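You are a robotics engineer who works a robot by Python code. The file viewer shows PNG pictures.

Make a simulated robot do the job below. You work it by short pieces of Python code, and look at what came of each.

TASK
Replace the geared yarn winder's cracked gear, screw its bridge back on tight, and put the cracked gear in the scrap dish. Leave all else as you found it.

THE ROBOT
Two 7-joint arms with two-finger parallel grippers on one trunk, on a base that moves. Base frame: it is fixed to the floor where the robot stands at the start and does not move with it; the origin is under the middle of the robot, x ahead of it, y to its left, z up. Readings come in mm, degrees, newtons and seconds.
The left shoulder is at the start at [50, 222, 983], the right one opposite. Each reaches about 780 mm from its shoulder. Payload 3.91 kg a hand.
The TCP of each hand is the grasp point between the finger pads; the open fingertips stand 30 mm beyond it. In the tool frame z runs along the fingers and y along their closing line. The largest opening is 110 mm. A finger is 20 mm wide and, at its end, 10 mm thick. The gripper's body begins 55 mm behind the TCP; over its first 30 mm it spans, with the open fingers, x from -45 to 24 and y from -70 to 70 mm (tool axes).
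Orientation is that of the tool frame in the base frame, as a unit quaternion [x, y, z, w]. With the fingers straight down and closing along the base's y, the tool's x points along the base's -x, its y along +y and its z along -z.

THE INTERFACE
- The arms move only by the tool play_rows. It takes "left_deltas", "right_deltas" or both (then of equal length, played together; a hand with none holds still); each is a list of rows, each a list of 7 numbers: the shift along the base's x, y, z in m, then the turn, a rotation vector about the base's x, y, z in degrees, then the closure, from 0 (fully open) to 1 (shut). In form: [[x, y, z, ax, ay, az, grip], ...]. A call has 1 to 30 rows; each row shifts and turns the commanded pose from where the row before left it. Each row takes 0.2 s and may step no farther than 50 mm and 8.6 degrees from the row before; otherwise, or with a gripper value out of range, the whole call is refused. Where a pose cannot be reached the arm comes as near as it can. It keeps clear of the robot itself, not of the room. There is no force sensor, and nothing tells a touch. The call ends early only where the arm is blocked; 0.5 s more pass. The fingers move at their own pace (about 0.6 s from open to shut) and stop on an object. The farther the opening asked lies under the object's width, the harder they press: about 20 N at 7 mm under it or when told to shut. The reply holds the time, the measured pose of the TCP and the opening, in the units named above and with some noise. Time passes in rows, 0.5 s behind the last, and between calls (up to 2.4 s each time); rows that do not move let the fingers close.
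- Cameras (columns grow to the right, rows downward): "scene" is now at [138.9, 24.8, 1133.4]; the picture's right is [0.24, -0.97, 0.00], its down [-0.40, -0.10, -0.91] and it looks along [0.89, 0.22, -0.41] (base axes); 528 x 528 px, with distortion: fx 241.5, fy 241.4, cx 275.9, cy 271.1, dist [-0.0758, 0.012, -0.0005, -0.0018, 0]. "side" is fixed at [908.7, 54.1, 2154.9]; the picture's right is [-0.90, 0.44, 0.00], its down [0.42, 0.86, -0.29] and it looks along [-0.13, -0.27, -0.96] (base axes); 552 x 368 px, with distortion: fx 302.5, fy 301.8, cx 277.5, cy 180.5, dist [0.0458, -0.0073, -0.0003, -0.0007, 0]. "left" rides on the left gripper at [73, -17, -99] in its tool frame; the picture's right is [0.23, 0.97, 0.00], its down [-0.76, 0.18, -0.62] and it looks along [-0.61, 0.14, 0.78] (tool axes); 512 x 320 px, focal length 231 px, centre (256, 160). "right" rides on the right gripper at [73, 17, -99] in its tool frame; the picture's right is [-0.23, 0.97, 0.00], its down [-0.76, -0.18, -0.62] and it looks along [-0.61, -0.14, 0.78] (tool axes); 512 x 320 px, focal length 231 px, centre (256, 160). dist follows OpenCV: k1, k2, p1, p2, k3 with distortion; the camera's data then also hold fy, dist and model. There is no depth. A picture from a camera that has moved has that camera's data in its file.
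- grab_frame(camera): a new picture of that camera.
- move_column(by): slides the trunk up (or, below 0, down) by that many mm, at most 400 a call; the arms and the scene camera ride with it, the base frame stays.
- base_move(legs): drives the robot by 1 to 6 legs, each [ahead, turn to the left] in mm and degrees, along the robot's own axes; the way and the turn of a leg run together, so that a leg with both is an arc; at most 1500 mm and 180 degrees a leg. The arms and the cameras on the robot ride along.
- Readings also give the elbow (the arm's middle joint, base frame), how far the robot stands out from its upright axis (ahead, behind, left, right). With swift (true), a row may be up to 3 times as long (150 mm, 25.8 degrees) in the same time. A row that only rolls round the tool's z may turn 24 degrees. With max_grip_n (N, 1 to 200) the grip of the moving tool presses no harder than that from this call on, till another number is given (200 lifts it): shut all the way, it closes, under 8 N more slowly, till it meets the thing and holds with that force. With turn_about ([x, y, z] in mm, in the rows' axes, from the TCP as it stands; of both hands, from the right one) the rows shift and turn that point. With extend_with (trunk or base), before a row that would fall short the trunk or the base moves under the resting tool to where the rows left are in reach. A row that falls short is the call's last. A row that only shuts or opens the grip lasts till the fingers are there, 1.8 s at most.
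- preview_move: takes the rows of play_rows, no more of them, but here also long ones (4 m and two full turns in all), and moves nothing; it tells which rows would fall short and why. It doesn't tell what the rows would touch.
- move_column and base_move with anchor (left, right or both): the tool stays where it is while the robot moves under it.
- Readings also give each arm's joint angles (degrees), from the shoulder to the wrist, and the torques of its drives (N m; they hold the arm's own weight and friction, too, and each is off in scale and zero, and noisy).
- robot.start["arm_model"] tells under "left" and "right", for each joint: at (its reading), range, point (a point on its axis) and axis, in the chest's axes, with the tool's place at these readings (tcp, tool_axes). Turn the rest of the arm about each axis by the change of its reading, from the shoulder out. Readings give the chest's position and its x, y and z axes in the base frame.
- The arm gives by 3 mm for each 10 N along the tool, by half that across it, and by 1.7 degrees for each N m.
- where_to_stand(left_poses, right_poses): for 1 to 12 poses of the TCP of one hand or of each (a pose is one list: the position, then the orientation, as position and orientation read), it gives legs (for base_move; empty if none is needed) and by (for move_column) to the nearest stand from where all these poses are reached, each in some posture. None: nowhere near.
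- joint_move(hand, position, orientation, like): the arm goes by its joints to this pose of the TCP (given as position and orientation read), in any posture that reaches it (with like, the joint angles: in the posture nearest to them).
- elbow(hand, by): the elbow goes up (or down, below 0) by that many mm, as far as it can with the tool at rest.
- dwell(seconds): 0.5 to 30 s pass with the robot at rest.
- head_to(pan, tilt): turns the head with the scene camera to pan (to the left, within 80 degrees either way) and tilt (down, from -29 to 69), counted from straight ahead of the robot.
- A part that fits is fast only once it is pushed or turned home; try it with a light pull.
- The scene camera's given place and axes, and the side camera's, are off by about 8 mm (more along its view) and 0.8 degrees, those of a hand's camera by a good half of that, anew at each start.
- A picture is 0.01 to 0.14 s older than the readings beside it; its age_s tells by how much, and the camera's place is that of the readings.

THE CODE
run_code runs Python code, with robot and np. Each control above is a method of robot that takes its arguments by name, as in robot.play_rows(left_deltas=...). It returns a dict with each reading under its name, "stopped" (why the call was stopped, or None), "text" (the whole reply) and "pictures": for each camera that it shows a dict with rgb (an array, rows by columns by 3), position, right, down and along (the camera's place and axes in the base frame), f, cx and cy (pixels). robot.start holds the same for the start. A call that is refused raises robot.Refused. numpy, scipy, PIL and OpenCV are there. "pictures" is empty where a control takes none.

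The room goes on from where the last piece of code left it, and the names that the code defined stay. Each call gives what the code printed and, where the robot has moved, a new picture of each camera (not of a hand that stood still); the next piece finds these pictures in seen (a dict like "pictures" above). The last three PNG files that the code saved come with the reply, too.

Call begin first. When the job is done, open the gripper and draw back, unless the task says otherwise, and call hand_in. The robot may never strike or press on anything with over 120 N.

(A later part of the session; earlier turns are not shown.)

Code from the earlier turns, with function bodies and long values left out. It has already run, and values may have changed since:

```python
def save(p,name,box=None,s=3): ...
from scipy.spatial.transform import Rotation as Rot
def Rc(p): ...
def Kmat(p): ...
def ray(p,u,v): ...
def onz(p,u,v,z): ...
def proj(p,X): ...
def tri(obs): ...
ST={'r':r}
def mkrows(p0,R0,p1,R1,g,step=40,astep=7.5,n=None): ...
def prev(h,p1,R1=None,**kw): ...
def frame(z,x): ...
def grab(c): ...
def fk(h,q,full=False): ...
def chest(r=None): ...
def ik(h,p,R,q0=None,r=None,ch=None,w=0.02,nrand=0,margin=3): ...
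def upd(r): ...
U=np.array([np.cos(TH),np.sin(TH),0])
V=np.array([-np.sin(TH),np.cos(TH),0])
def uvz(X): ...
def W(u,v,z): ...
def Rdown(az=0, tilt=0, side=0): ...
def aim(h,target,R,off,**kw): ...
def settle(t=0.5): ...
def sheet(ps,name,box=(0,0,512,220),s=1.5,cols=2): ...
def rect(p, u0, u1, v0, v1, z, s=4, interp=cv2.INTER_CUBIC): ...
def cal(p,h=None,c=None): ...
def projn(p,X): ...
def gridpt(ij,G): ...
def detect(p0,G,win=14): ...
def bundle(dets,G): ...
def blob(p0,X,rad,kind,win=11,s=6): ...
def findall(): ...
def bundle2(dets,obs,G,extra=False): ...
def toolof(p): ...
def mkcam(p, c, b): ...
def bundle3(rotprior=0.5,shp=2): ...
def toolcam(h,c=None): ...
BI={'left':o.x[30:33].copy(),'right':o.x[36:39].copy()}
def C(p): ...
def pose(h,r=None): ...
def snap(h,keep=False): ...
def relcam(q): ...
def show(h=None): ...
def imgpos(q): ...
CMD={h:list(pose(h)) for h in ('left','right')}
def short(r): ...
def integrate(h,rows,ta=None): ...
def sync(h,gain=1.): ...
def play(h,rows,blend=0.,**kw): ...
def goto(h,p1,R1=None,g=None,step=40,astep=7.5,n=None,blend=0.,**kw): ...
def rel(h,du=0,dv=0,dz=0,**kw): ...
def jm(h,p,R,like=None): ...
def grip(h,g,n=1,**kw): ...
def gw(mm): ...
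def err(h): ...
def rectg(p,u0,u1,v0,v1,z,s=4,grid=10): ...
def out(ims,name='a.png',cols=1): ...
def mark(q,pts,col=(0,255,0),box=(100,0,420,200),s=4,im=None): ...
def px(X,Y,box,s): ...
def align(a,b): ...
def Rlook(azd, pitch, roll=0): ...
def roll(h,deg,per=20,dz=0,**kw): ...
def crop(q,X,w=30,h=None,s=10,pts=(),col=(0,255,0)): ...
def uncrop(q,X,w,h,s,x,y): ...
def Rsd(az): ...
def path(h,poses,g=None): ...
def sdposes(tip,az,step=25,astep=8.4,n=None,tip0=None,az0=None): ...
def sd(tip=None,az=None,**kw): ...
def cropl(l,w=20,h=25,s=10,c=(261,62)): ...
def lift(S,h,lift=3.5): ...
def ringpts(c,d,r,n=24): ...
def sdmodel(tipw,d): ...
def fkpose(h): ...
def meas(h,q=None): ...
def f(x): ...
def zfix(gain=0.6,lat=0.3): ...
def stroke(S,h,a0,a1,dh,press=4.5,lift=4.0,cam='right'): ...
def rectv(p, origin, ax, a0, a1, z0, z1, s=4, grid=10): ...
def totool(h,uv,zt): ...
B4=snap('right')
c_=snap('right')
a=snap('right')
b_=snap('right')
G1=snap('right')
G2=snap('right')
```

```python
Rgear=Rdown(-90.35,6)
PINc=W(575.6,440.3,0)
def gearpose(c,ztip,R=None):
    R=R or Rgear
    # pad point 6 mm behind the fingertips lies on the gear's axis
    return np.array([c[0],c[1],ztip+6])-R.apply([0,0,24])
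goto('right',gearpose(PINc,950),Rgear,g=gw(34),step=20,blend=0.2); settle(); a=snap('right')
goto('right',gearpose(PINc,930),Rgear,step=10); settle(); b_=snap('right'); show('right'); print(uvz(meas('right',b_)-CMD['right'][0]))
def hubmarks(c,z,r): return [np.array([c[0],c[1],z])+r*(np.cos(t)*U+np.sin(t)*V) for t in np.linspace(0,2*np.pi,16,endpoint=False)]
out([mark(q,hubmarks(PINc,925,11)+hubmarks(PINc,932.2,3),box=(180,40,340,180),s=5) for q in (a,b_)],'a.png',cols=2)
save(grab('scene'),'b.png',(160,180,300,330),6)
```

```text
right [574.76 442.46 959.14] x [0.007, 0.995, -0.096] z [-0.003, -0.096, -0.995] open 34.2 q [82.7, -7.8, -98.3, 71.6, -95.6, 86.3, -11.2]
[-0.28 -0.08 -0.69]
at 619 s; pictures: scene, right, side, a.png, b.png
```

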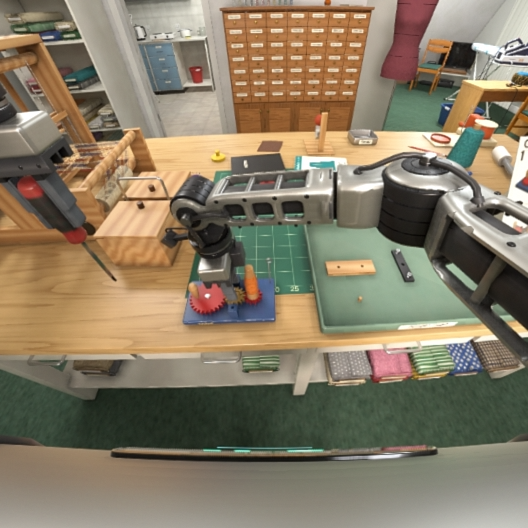

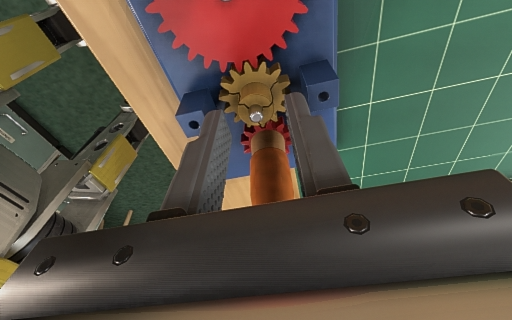

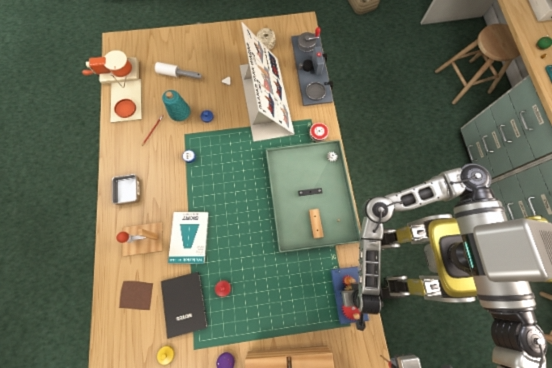

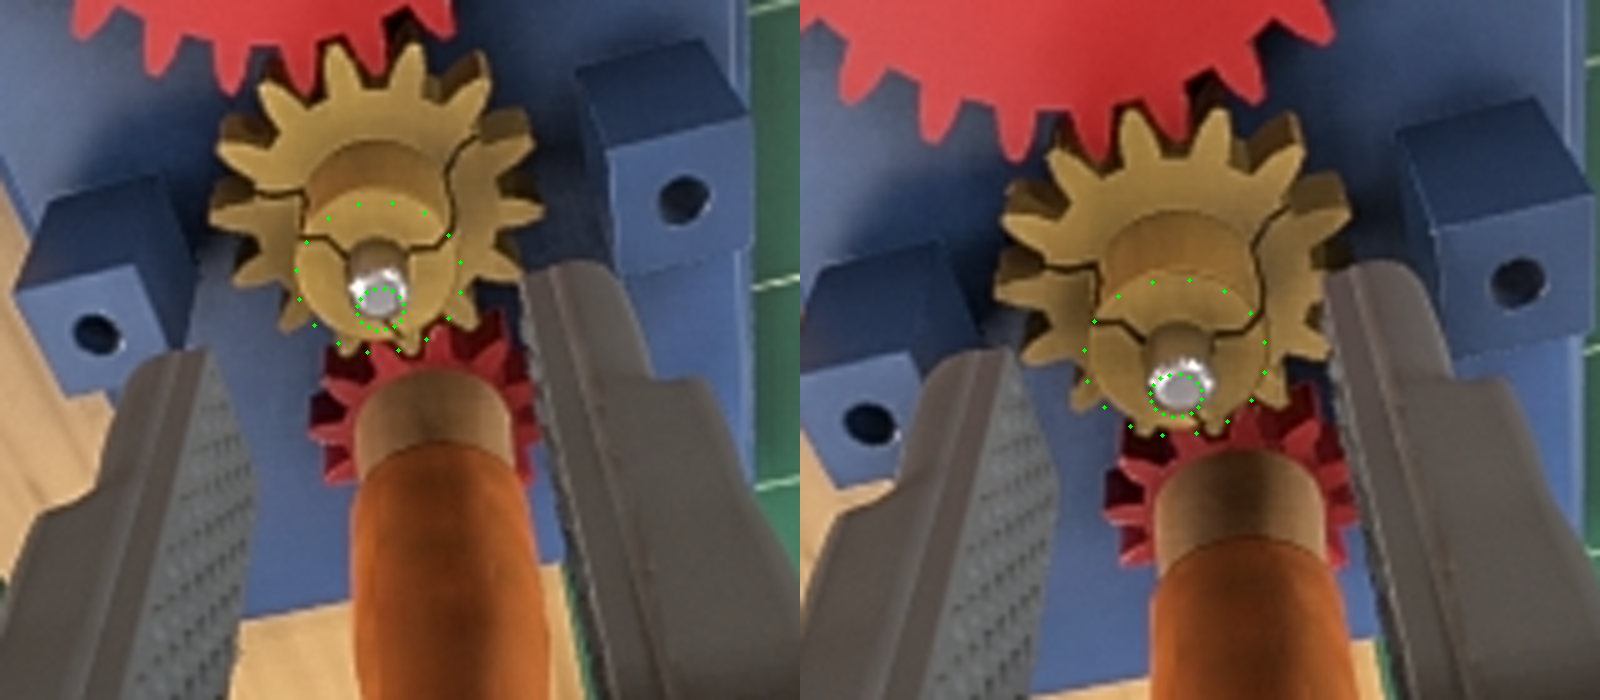

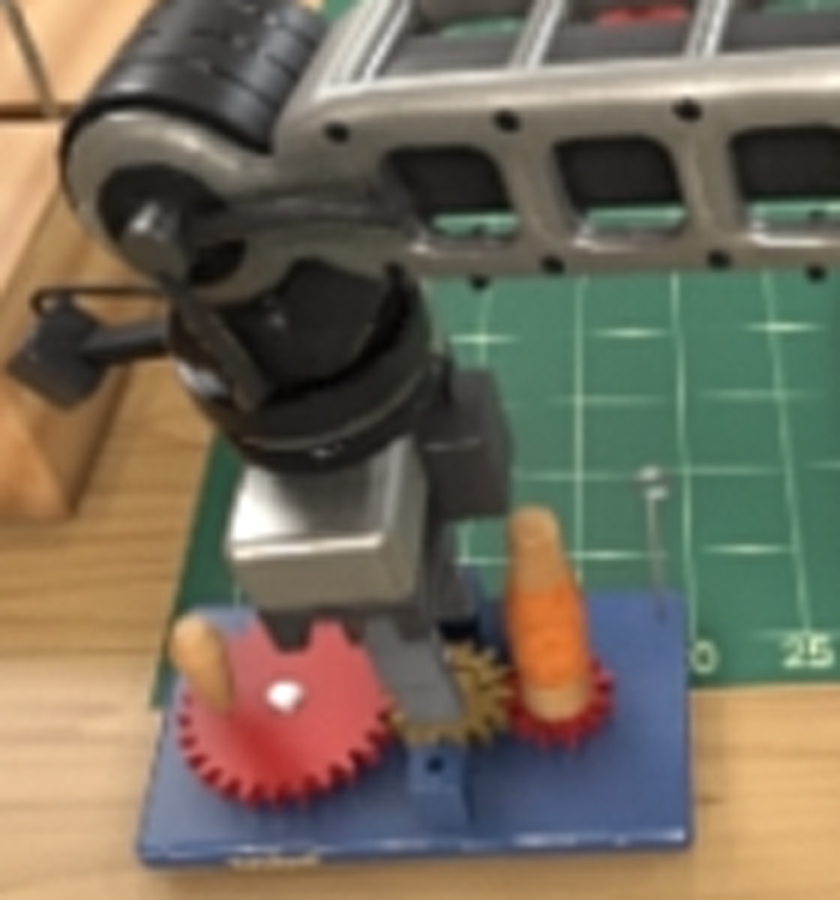

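```python
goto('right',gearpose(PINc+W(0.3,0.3,0),913),Rgear,step=6); settle(); a=snap('right'); print(uvz(meas('right',a)-CMD['right'][0]),ST['r']['right_joint torques'])
grip('right',gw(17.5)); r=grip('right',gw(17.5),2); O0=snap('right'); print(r['right_opening'],uvz(meas('right',O0)-CMD['right'][0]),r['right_joint torques'])
GP=(CMD['right'][0].copy(),CMD['right'][1]); GPm=meas('right',O0)
r=rel('right',dz=6,step=2); O1=snap('right'); print(r['right_opening'],uvz(meas('right',O1)-CMD['right'][0]),r['right_joint torques'])
out([mark(q,[],box=(180,40,340,180),s=3.3) for q in (a,O0,O1)],'a.png',cols=3)
```

```text
[-0.69  0.65 -0.54] [12.81, 0.21, 4.4, 1.32, -0.09, 0.04, 0.03]
20.7 [-0.73  0.68 -0.53] [12.46, 0.31, 4.33, 1.25, -0.07, 0.08, 0.03]
20.7 [-0.74  0.48  0.25] [12.92, 0.52, 4.7, 1.47, -0.01, 0.16, 0.07]
at 623 s; pictures: scene, right, side, a.png
```

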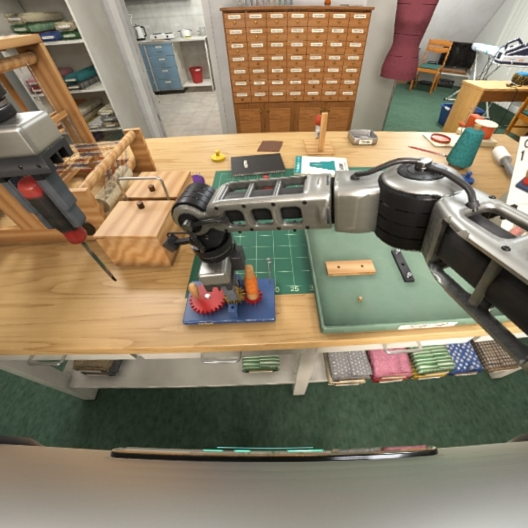

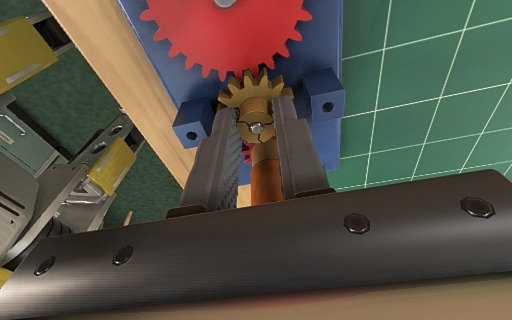

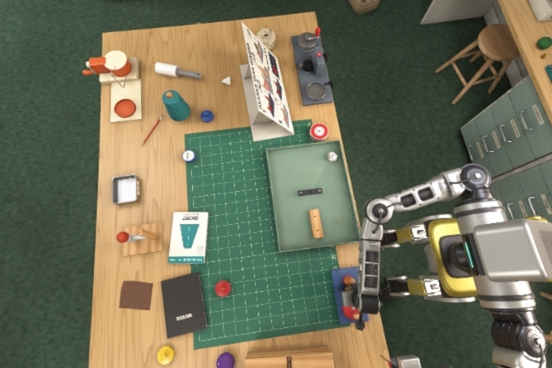

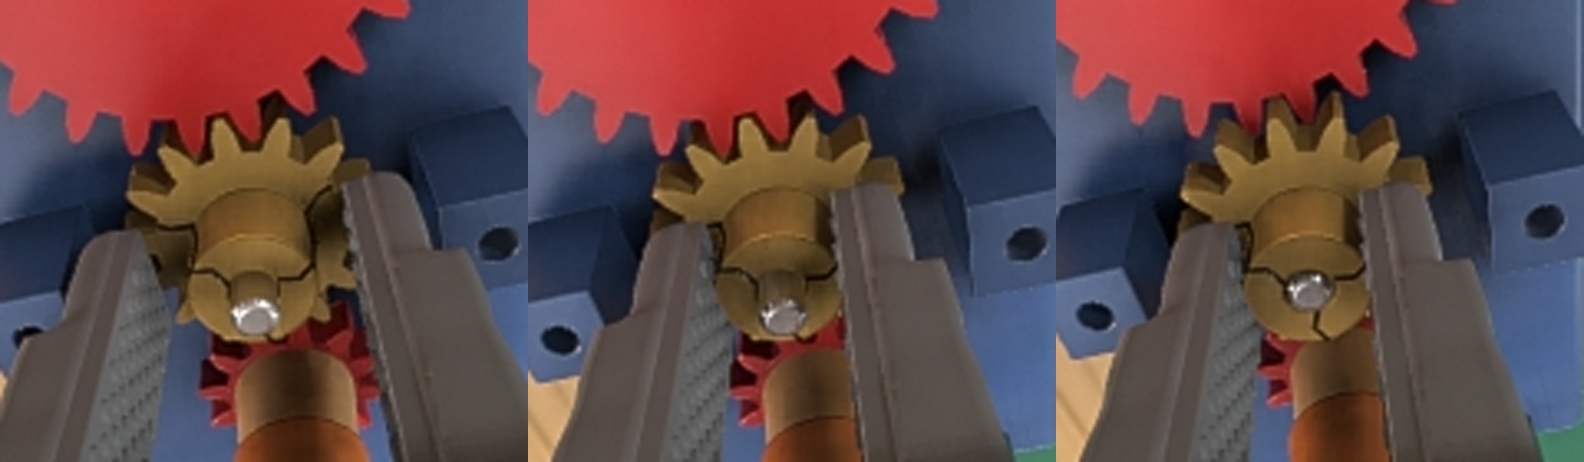

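```python
OREF={0:O0,6:O1}; z0=6
for z1 in (14,22,28,33,38):
    r=rel('right',dz=z1-z0,step=3); z0=z1; OREF[z1]=snap('right'); print(z1,r['right_opening'],uvz(meas('right',OREF[z1])-CMD['right'][0]),r['right_joint torques'])
out([mark(OREF[k],[],box=(180,30,340,170),s=3.3) for k in (6,14,22,28,33,38)],'a.png',cols=3)
```

```text
14 20.7 [0.72 0.37 1.22] [12.93, 0.08, 4.67, 1.27, -0.05, 0.1, 0.04]
22 20.7 [-0.56  0.46  1.07] [13.0, -0.36, 4.64, 0.84, -0.06, 0.04, -0.01]
28 20.7 [-0.49  0.94  0.72] [12.97, 0.58, 4.81, 1.25, -0.06, -0.02, 0.03]
33 20.7 [0.08 0.94 0.83] [12.84, 0.86, 4.72, 1.25, -0.03, 0.13, 0.06]
38 20.7 [0.48 0.07 0.3 ] [13.29, 0.49, 4.98, 0.73, 0.0, 0.14, -0.03]
at 627 s; pictures: scene, right, side, a.png
```

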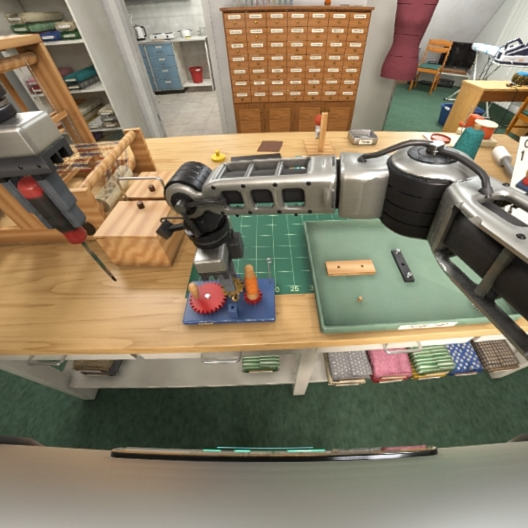

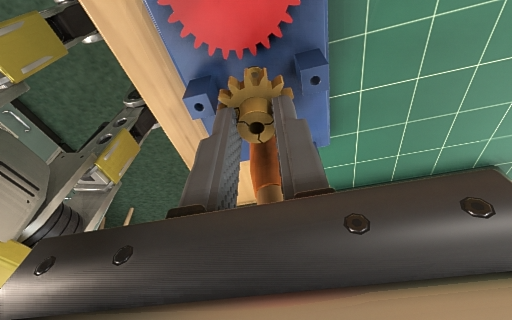

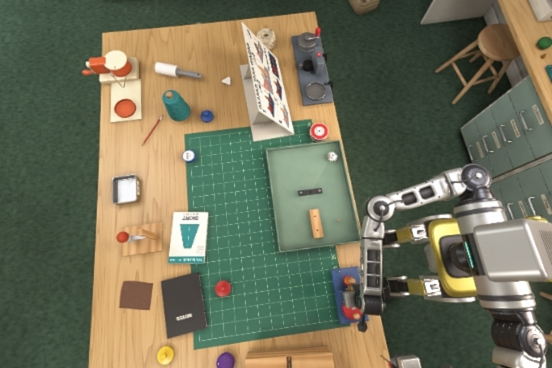

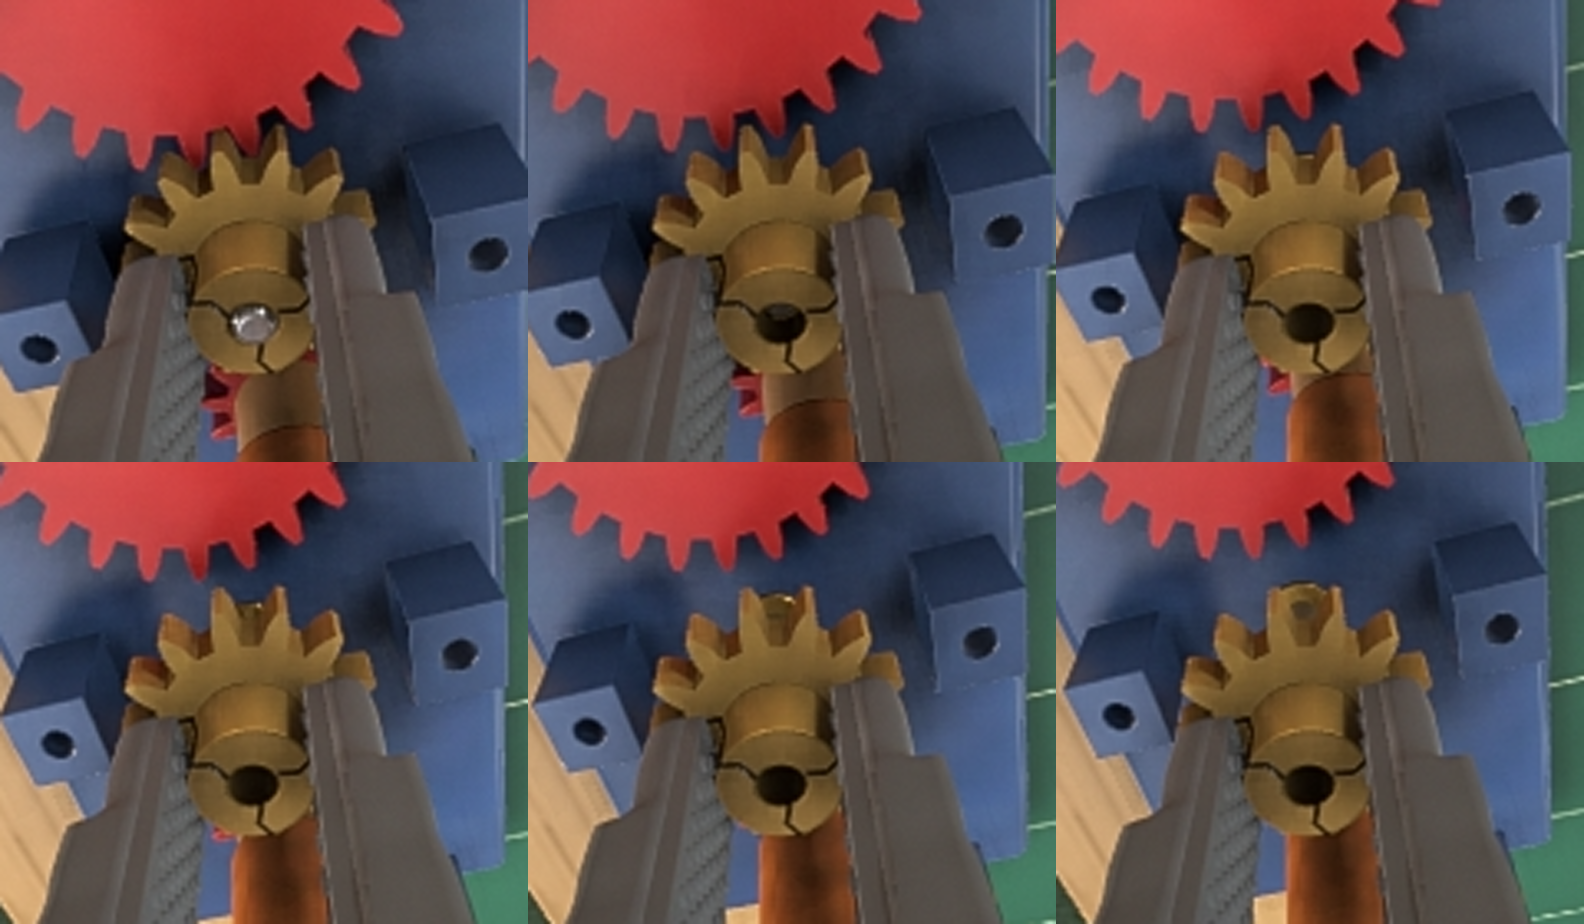

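```python
rel('right',dz=5); rel('right',dv=6,dz=10); rel('right',dz=70,step=25,blend=0.2); PV=snap('right')
OLD=W(650,-70,0)
goto('right',gearpose(OLD,1040),step=35,blend=0.3)
goto('right',gearpose(OLD,915),step=30,blend=0.3); show('right')
def probe(h,dzs):
    for dz in dzs:
        r=rel(h,dz=dz,step=2); print(uvz(CMD[h][0])[2].round(1),uvz(meas(h)-CMD[h][0]),r[h+'_joint torques'])
probe('right',[-10,-2,-1.5,-1.5])
a=snap('right')
out([mark(q,[],box=(150,0,370,200),s=3.3) for q in (PV,a)],'a.png',cols=2)
```

```text
right [651.04 -67.48 944.14] x [0.005, 0.995, -0.101] z [0.0, -0.101, -0.995] open 20.7 q [78.0, 56.7, -91.6, 74.2, -99.0, 78.8, -72.4]
934.6 [-0.27 -0.19  1.48] [11.7, 2.58, 4.54, 0.8, -0.2, -0.1, 0.04]
932.6 [-0.96 -0.46  1.32] [11.62, 2.56, 4.58, 0.92, -0.17, -0.07, 0.03]
931.1 [-0.15  0.01  1.6 ] [11.65, 2.57, 4.45, 0.85, -0.21, -0.09, 0.02]
929.6 [ 0.45 -0.58  0.68] [11.73, 2.66, 4.48, 0.89, -0.21, -0.08, 0.04]
at 637 s; pictures: scene, right, side, a.png
```

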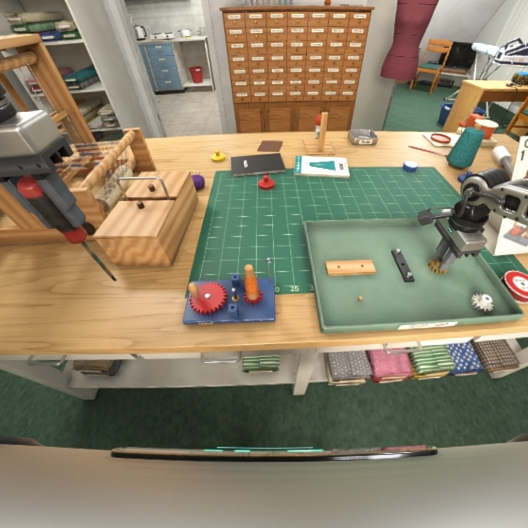

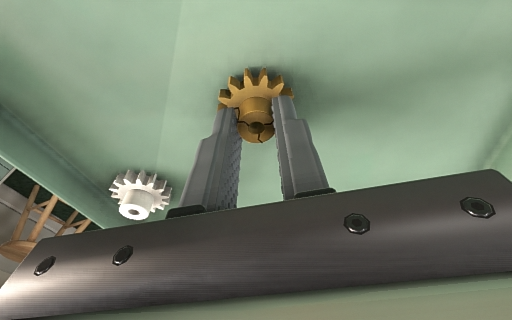

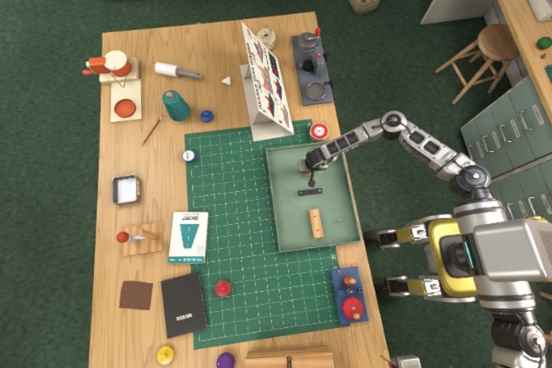

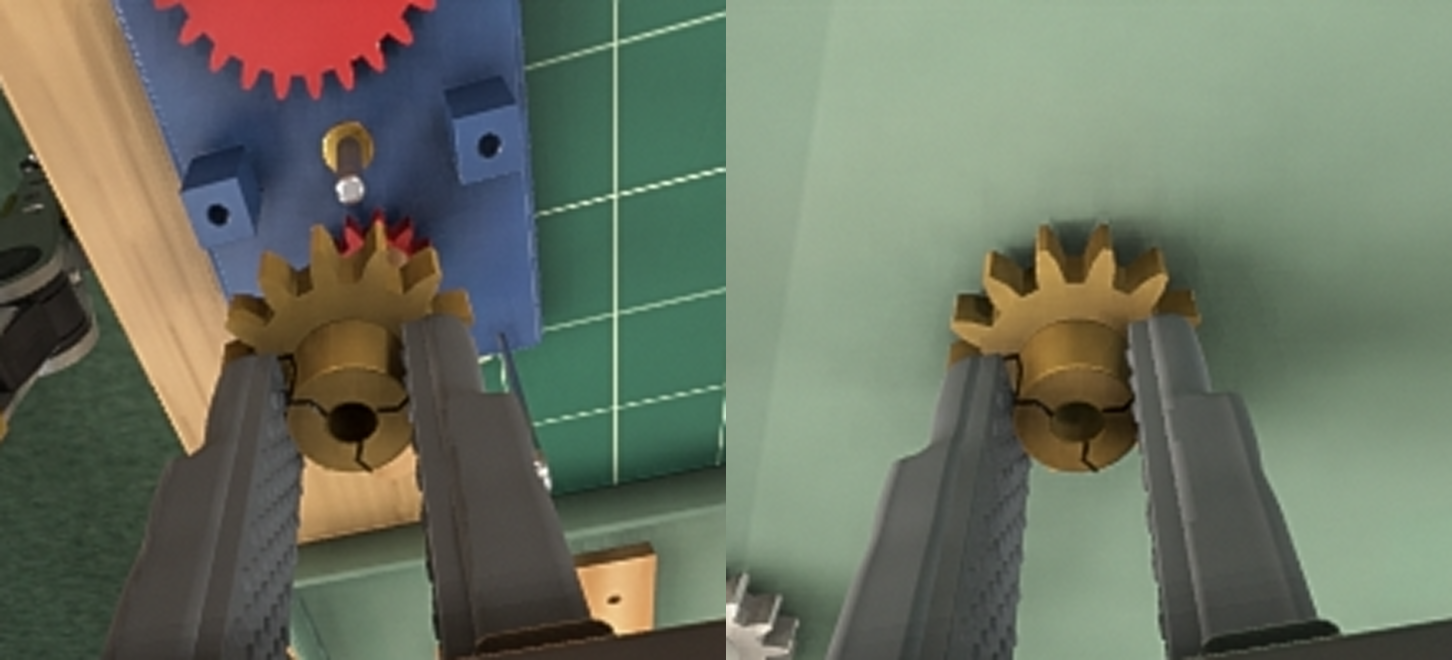

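```python
probe('right',[-1,-1,-1,-1])
```

```text
928.6 [ 0.44 -0.59  1.29] [11.26, 2.5, 4.24, 0.85, -0.09, 0.05, -0.01]
927.6 [ 0.52 -0.56  2.19] [10.81, 2.29, 4.03, 0.67, -0.09, -0.11, -0.02]
926.6 [ 0.51 -0.56  3.2 ] [9.78, 2.16, 3.62, 0.8, -0.03, -0.33, 0.0]
925.6 [ 0.23 -0.24  3.76] [8.15, 2.37, 2.52, 1.41, 0.17, -0.19, 0.07]
at 638 s; pictures: scene, side
```

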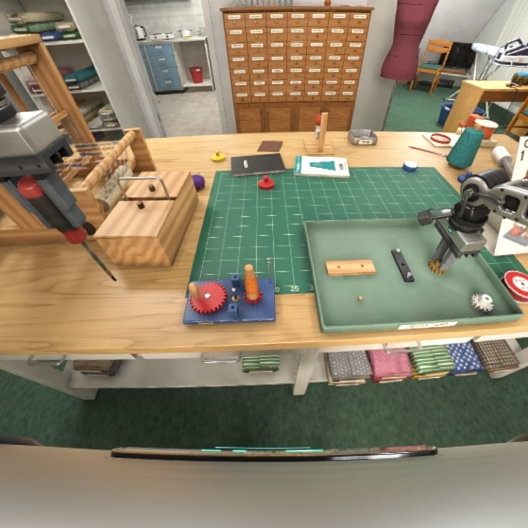

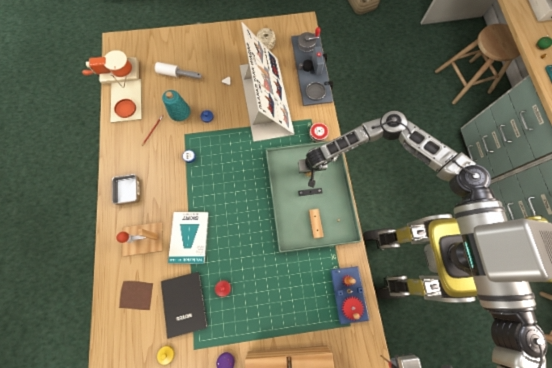

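```python
rel('right',dz=3); OLDP=(CMD['right'][0].copy(),CMD['right'][1])
grip('right',gw(36)); grip('right',gw(36),1); rel('right',dz=50,step=15,blend=0.5)
NEW=W(543,-127,0)
goto('right',gearpose(NEW,960),step=30,blend=0.3); settle(); a=snap('right'); show('right')
goto('right',gearpose(NEW,925),step=20,blend=0.3); settle(); b_=snap('right')
out([rectg(q,505,580,-165,-90,896.5,10,grid=5) for q in (a,b_)],'a.png',cols=2)
```

```text
right [ 542.82 -124.33  990.24] x [0.005, 0.995, -0.104] z [0.004, -0.104, -0.995] open 35.4 q [79.5, 81.5, -88.7, 97.9, -98.6, 82.6, -74.2]
at 644 s; pictures: scene, right, side, a.png
```

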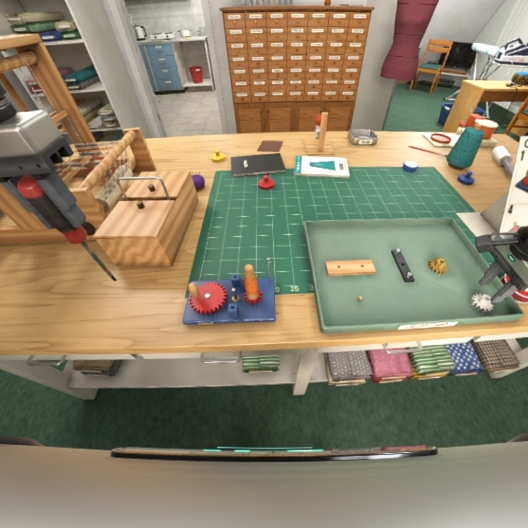

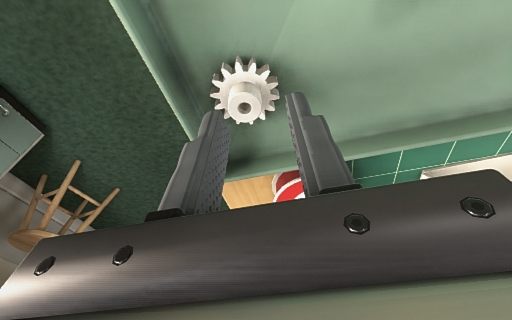

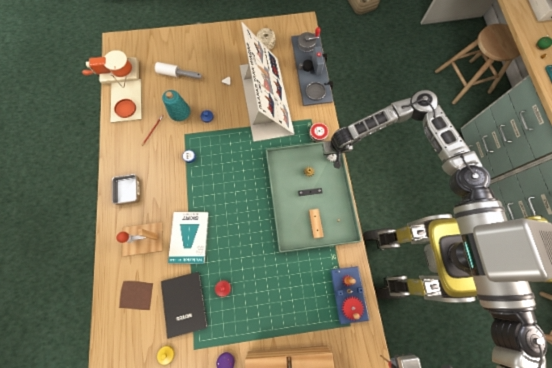

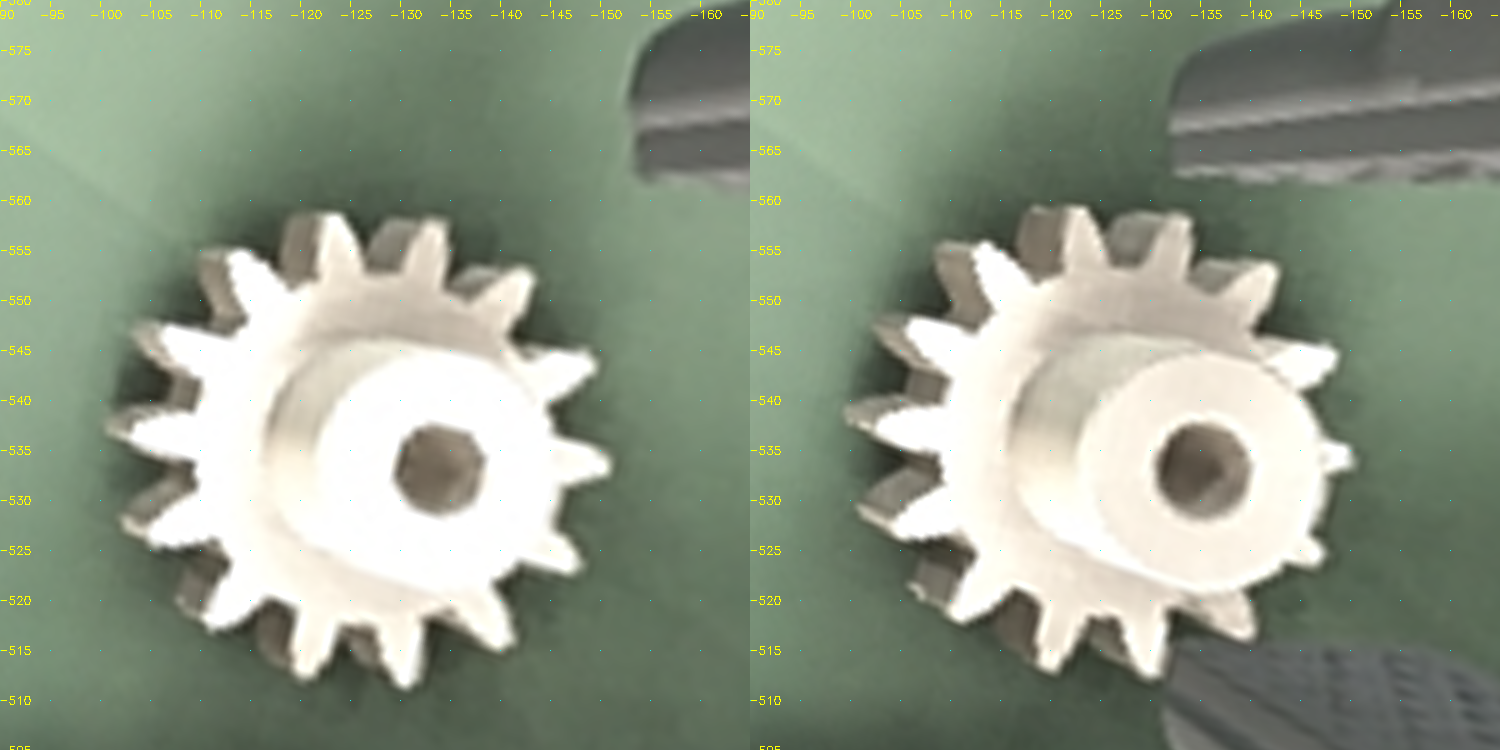

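```python
NEW=W(535.6,-126.7,0); Rn=Rot.from_euler('z',-3.6,degrees=True)*Rgear
goto('right',gearpose(NEW,918,Rn),Rn,g=gw(31),step=10); sync('right',0.3)
goto('right',gearpose(NEW,900.2,Rn),Rn,step=6); settle(); a=snap('right'); print(uvz(meas('right',a)),ST['r']['right_joint torques'])
def cmp(q1,q2,box=(210,60,305,150),s=6):
    A=mark(q1,[],box=box,s=s);B=mark(q2,[],box=box,s=s); return [A,B,((A.astype(int)+B)//2).astype(np.uint8)]
out(cmp(OREF[38],a),'a.png',cols=3)
```

```text
[ 536.33 -124.02  930.64] [8.32, 4.29, 4.75, 1.15, -0.15, 0.0, 0.02]
at 646 s; pictures: scene, right, side, a.png
```

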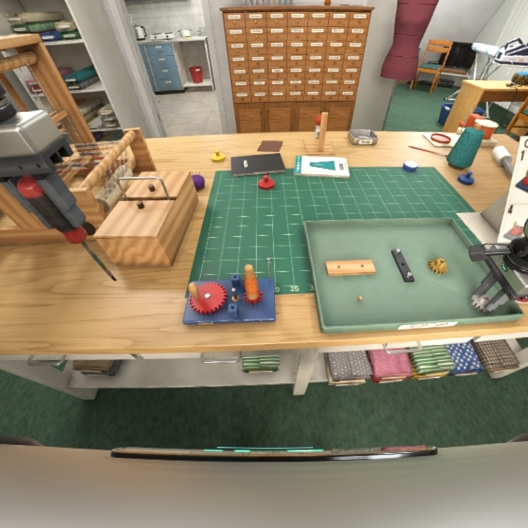

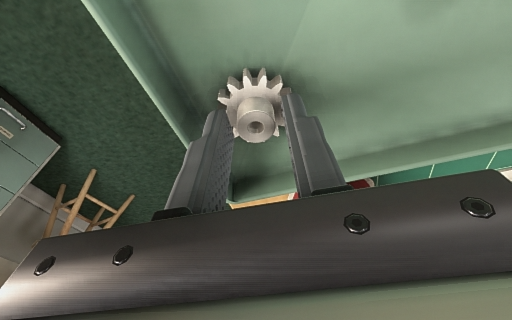

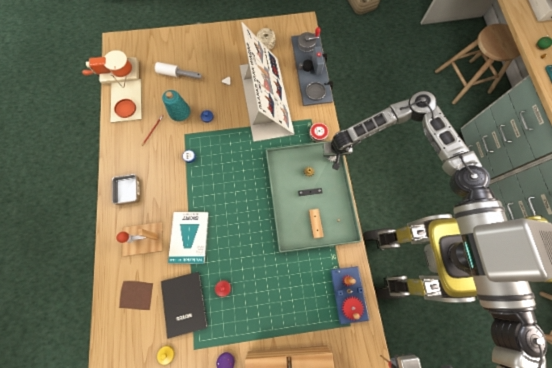

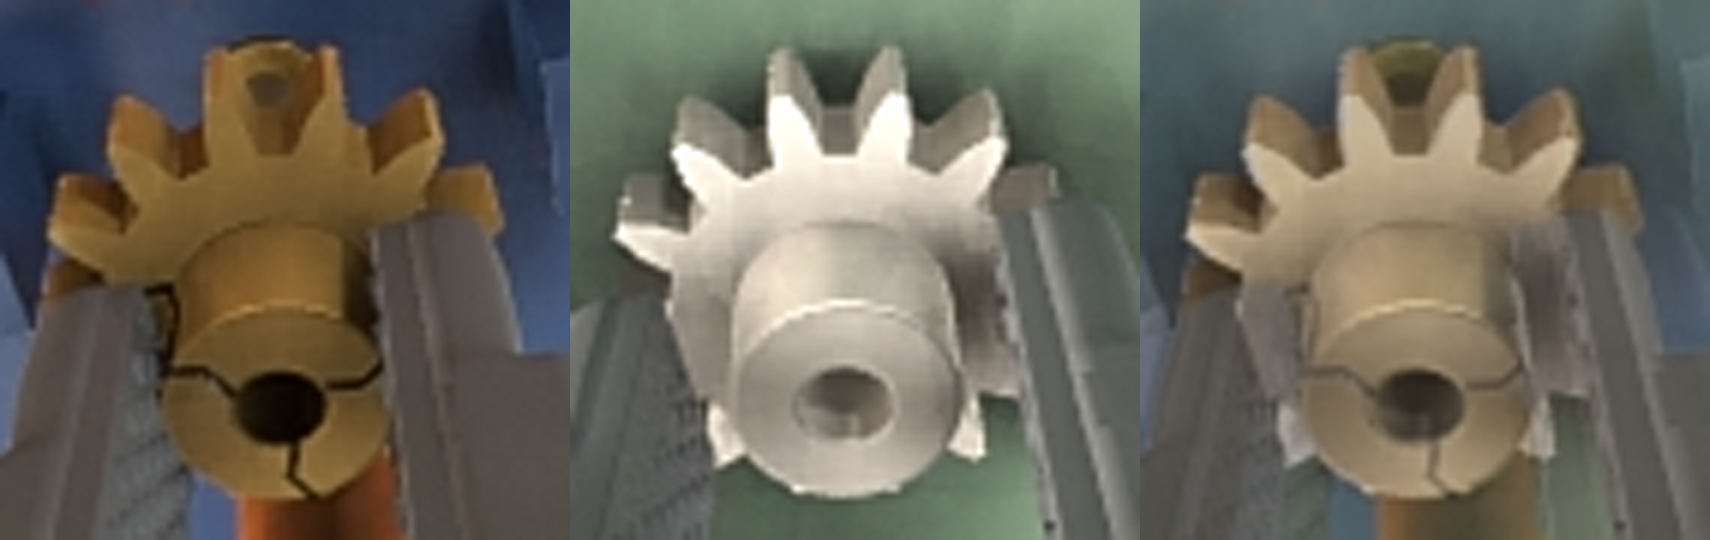

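```python
grip('right',gw(16.5)); r=grip('right',gw(16.5),2); print(r['right_opening'])
rel('right',dz=30,step=10); rel('right',dz=100,step=35,blend=0.3)
goto('right',W(600,100,1075),Rgear,blend=0.3)
goto('right',GP[0]+W(0,8,135),Rgear,blend=0.3); settle(); sync('right',0.3)
goto('right',GP[0]+W(0,8,55),step=25,blend=0.2)
goto('right',GP[0]+W(0,0.5,45),step=6); goto('right',GP[0]+W(0,0.3,38.5),step=3); settle()
a=snap('right'); print(uvz(meas('right',a)),uvz(meas('right',a)*0+OREF[38]['tcp']),uvz(toolof(OREF[38]['raw'])[0]+BI['right']),ST['r']['right_opening'])
out(cmp(OREF[38],a,(180,30,335,150),3.4),'a.png',cols=3)
out(cmp(OREF[38],a),'b.png',cols=3)
```

```text
20.8
[577.33 443.45 980.12] [576.85 443.16 981.94] [575.94 443.21 980.4 ] 20.8
at 657 s; pictures: scene, right, side, a.png, b.png
```

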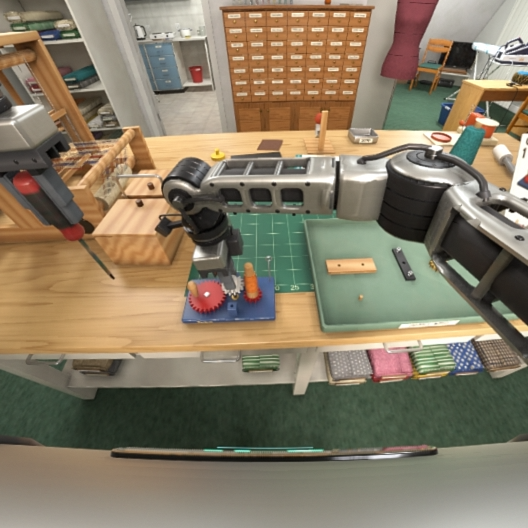

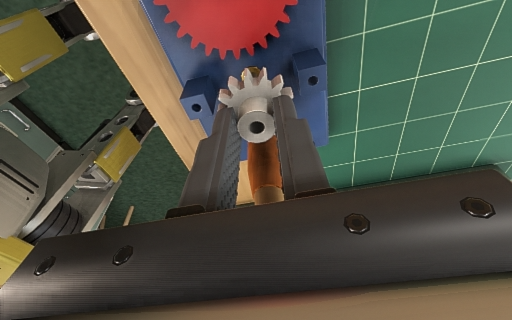

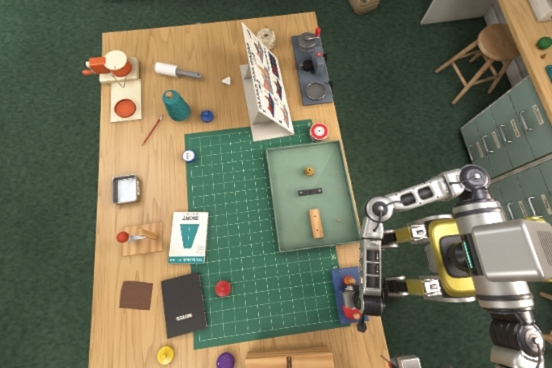

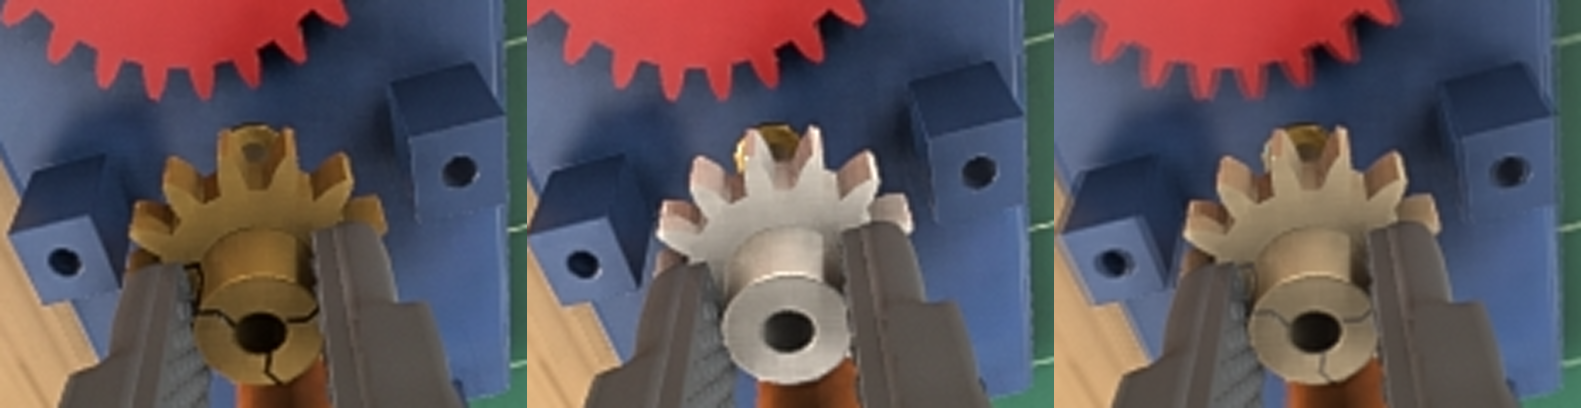

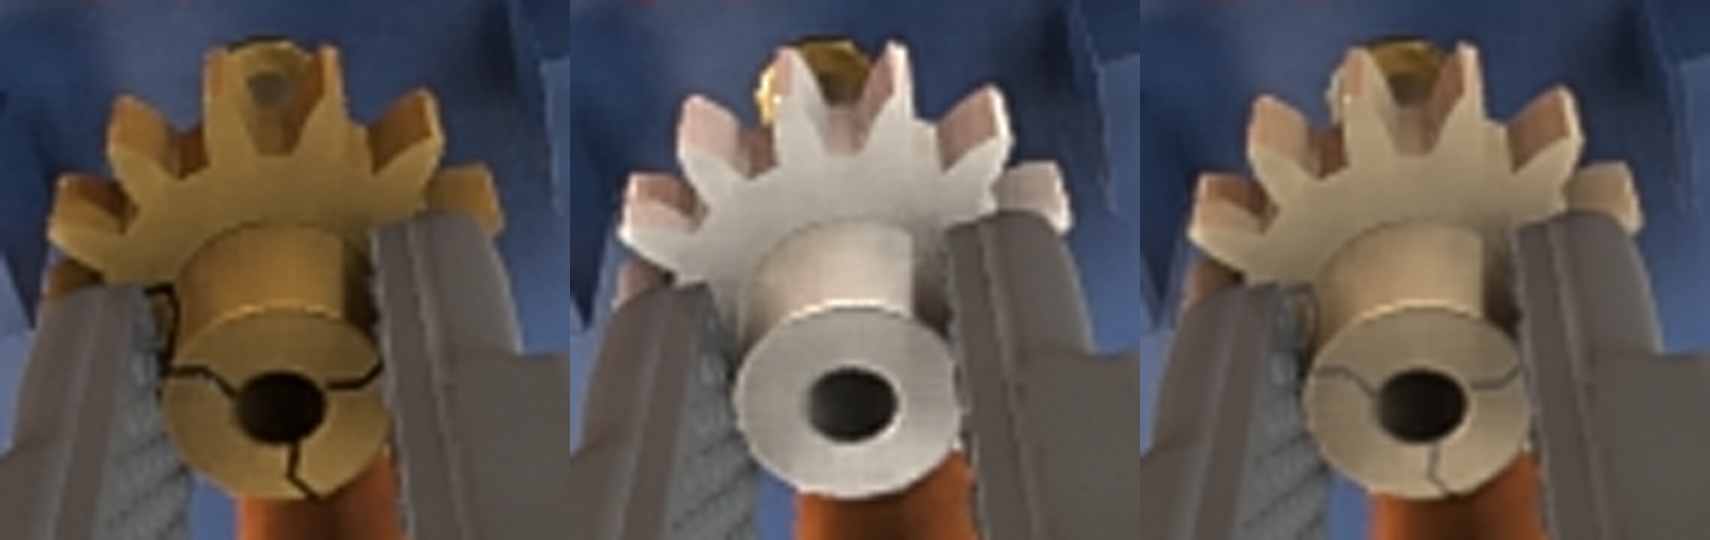

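```python
ZP=926.2
def darkblob(q,X,w=7):
    uv=projn(q,X)[0]; g=q['rgb'].astype(float)[...,2]
    for it in range(3):
        x0,y0=int(round(uv[0])),int(round(uv[1])); P_=g[y0-w:y0+w+1,x0-w:x0+w+1]
        yy,xx=np.mgrid[y0-w:y0+w+1,x0-w:x0+w+1]; rr=np.hypot(xx-uv[0],yy-uv[1])
        hi=np.median(P_[(rr>5.5)&(rr<7.5)]); lo=np.percentile(P_[rr<4],25)
        wt=np.clip((hi-P_)/(hi-lo)*1.6-0.4,0,1)*(rr<(7 if it==0 else 6))
        uv=np.array([(wt*xx).sum(),(wt*yy).sum()])/wt.sum()
    return uv
def postoff(q):
    # midpoint of the posts' holes, seen from the hand, in table axes
    uv=[darkblob(q,W(u,v,ZP)) for u,v in ((535.6,440.6),(615.8,440.1))]
    t,R=toolof(q['raw']); t=t+BI[q['hand']]
    P_=[onz(q,*a,ZP) for a in uv]; L=np.linalg.norm(P_[1]-P_[0])
    c=q['position']; P2=[c+(p_-c)*80.0/L for p_ in P_]
    m1=uvz(0.5*(P_[0]+P_[1])-t); m2=uvz(0.5*(P2[0]+P2[1])-t); d=uvz(P_[1]-P_[0])
    return m1,m2,np.degrees(np.arctan2(d[1],d[0])),uv
for k in (6,14,22,28,33,38): m1,m2,ang,uv=postoff(OREF[k]); print(k,m1,m2,round(ang,2))
print('now',postoff(a)[:3])
```

```text
6 [  0.79  -1.73 -22.51] [  0.56  -2.81 -24.07] 0.01
14 [  0.29  -2.76 -31.44] [  0.26  -2.9  -31.64] -0.09
22 [  0.14  -2.96 -39.64] [  0.1   -3.13 -39.92] -0.13
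28 [  0.32  -3.16 -46.04] [  0.35  -3.03 -45.81] -0.16
33 [  0.13  -2.96 -50.67] [  0.09  -3.13 -50.98] -0.03
38 [  0.12  -1.72 -54.2 ] [ -0.07  -2.58 -55.82] -0.23
now (array([ -1.61,  -2.12, -54.2 ]), array([ -1.7 ,  -2.49, -54.87]), np.float64(-0.0334881959276987))
at 657 s; pictures: none, as the robot has not moved
```

```python
def servo(ref,n=3,tol=0.3,gain=0.85):
    for i in range(n):
        q=snap('right'); m1,m2,ang,uv=postoff(q); e=(0.7*m2+0.3*m1)[:2]-np.array(ref)
        if np.linalg.norm(e)<tol: break
        rel('right',e[0]*gain,e[1]*gain,0)
    else:
        q=snap('right'); m1,m2,ang,uv=postoff(q); e=(0.7*m2+0.3*m1)[:2]-np.array(ref)
    print('servo',e,'z',m2[2].round(2),m1[2].round(2),'cmd',(ZP-CMD['right'][0][2]).round(2),'ang',round(ang,2),ST['r']['right_joint torques'])
    return q
GREF=(0.2,-2.85); Q=[]
Q.append(servo(GREF))
for dz in (-3,-2,-2,-3):
    rel('right',dz=dz,step=1.5); Q.append(servo(GREF,n=1,tol=0.6))
out([mark(q,[],box=(180,30,340,170),s=3.3) for q in Q],'a.png',cols=3)
```

```text
servo [-0.05  0.2 ] z -54.68 -54.84 cmd -55.17 ang -0.06 [12.64, 0.64, 4.61, 1.49, -0.09, 0.02, 0.04]
servo [-0.07  0.91] z -51.25 -49.72 cmd -52.17 ang -0.16 [12.4, -0.25, 4.72, 1.09, -0.05, 0.02, -0.01]
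servo [-0.52  0.27] z -50.56 -49.23 cmd -50.17 ang -0.18 [11.9, 0.14, 4.18, 0.73, -0.3, 0.04, -0.01]
servo [-0.38  0.22] z -46.93 -45.52 cmd -48.17 ang 0.03 [12.48, 0.28, 4.53, 1.19, -0.19, 0.02, 0.04]
servo [-0.27 -0.15] z -44.33 -43.85 cmd -45.17 ang -0.06 [12.53, -0.33, 4.43, 1.15, -0.2, -0.02, 0.01]
at 661 s; pictures: scene, right, side, a.png
```

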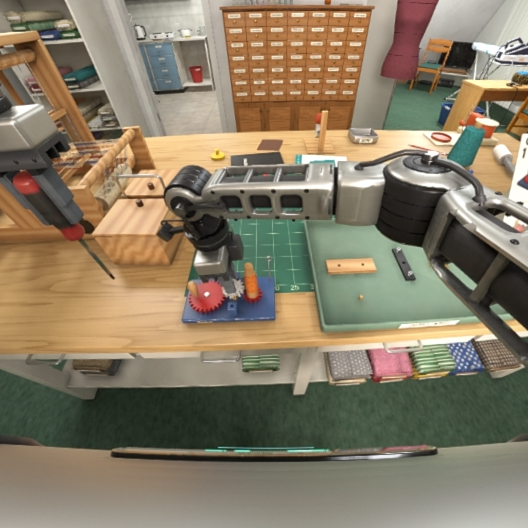

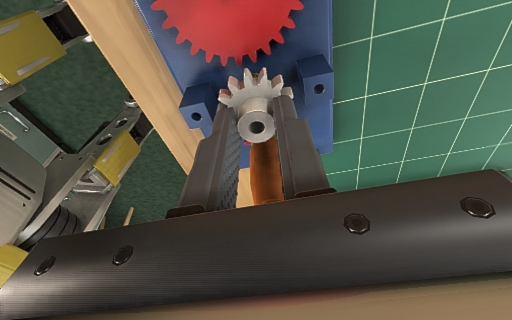

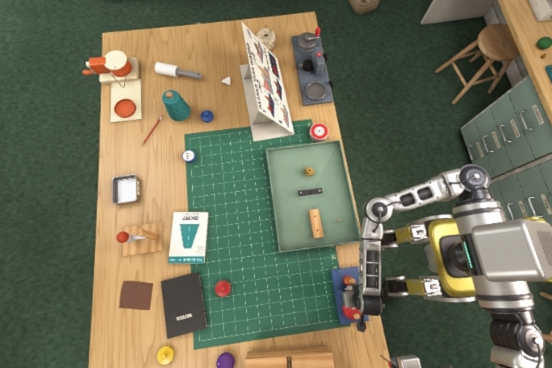

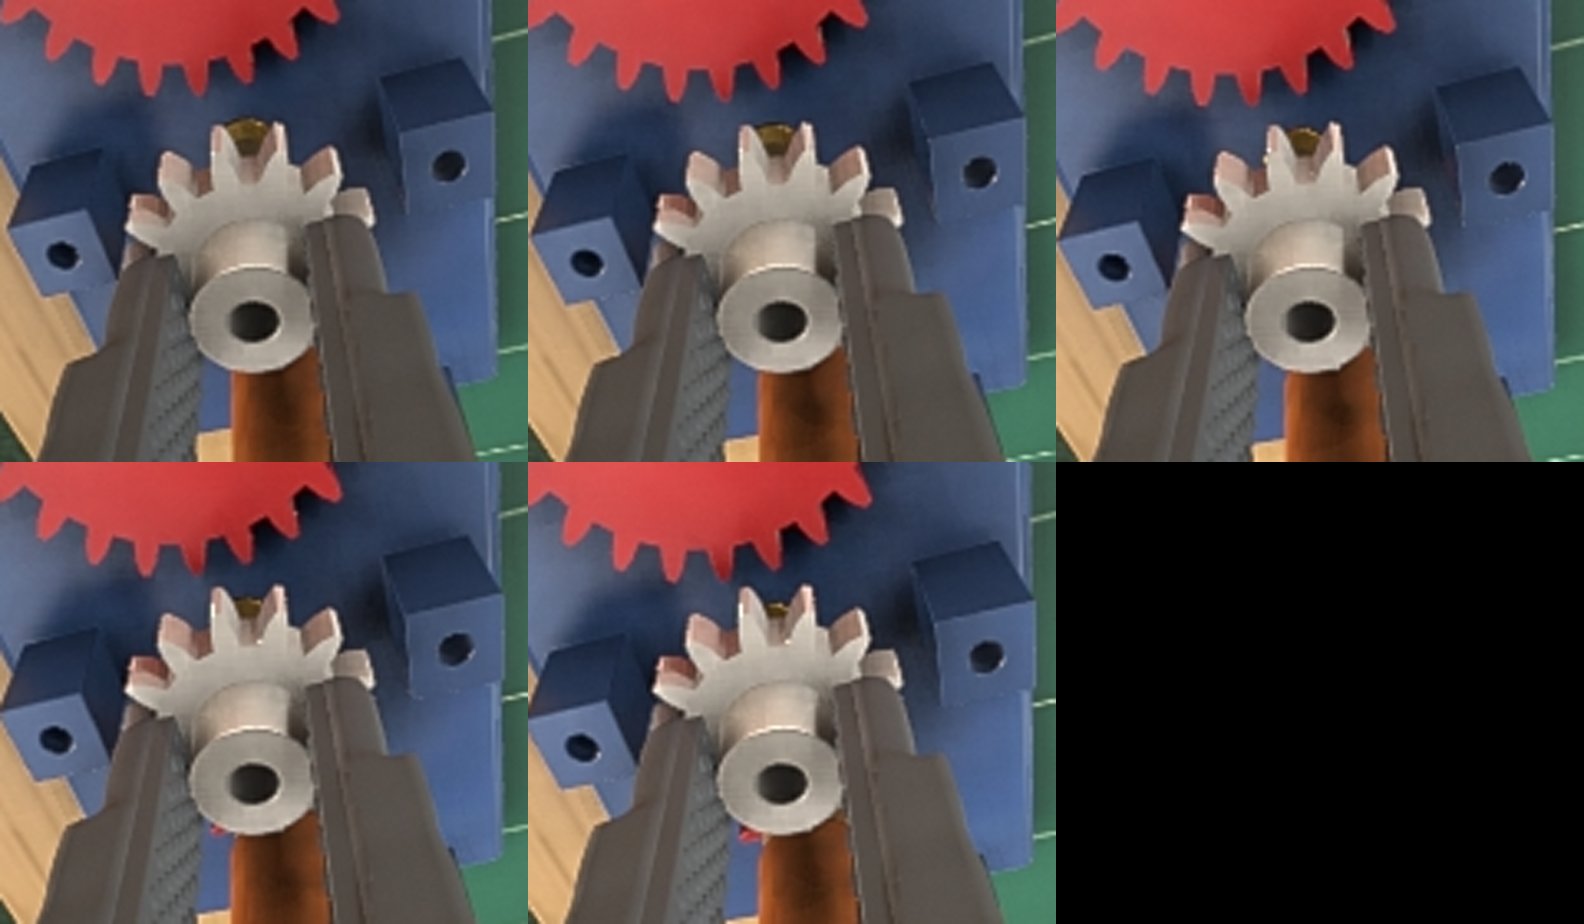

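```python
Q=[]
for dz in (-8,-7,-2.5,-2.5,-3):
    rel('right',dz=dz,step=2); Q.append(servo(GREF,n=1,tol=0.8,gain=0.6))
    m=meas('right',Q[-1])-CMD['right'][0]
    if m[2]>2: print('blocked',m); break
out([mark(q,[],box=(180,30,340,170),s=3.3) for q in Q]+[mark(OREF[6],[],box=(180,30,340,170),s=3.3)],'a.png',cols=3)
```

```text
servo [-0.29 -0.13] z -36.43 -34.95 cmd -37.17 ang -0.13 [12.22, -0.24, 4.29, 1.07, -0.19, -0.07, 0.02]
servo [-0.26 -0.15] z -29.06 -28.02 cmd -30.17 ang -0.03 [12.42, -0.27, 4.44, 1.05, -0.17, 0.0, 0.0]
servo [-0.32 -0.36] z -26.1 -26.79 cmd -27.67 ang 0.03 [12.49, -0.46, 4.4, 1.19, -0.19, -0.04, -0.01]
servo [-0.3  -0.15] z -23.95 -23.46 cmd -25.17 ang -0.12 [12.75, -0.05, 4.32, 0.64, -0.63, -0.25, 0.01]
servo [-0.27 -0.28] z -21.69 -21.2 cmd -22.17 ang -0.08 [12.53, -0.21, 4.26, 0.56, -0.58, -0.26, -0.01]
at 665 s; pictures: scene, right, side, a.png
```

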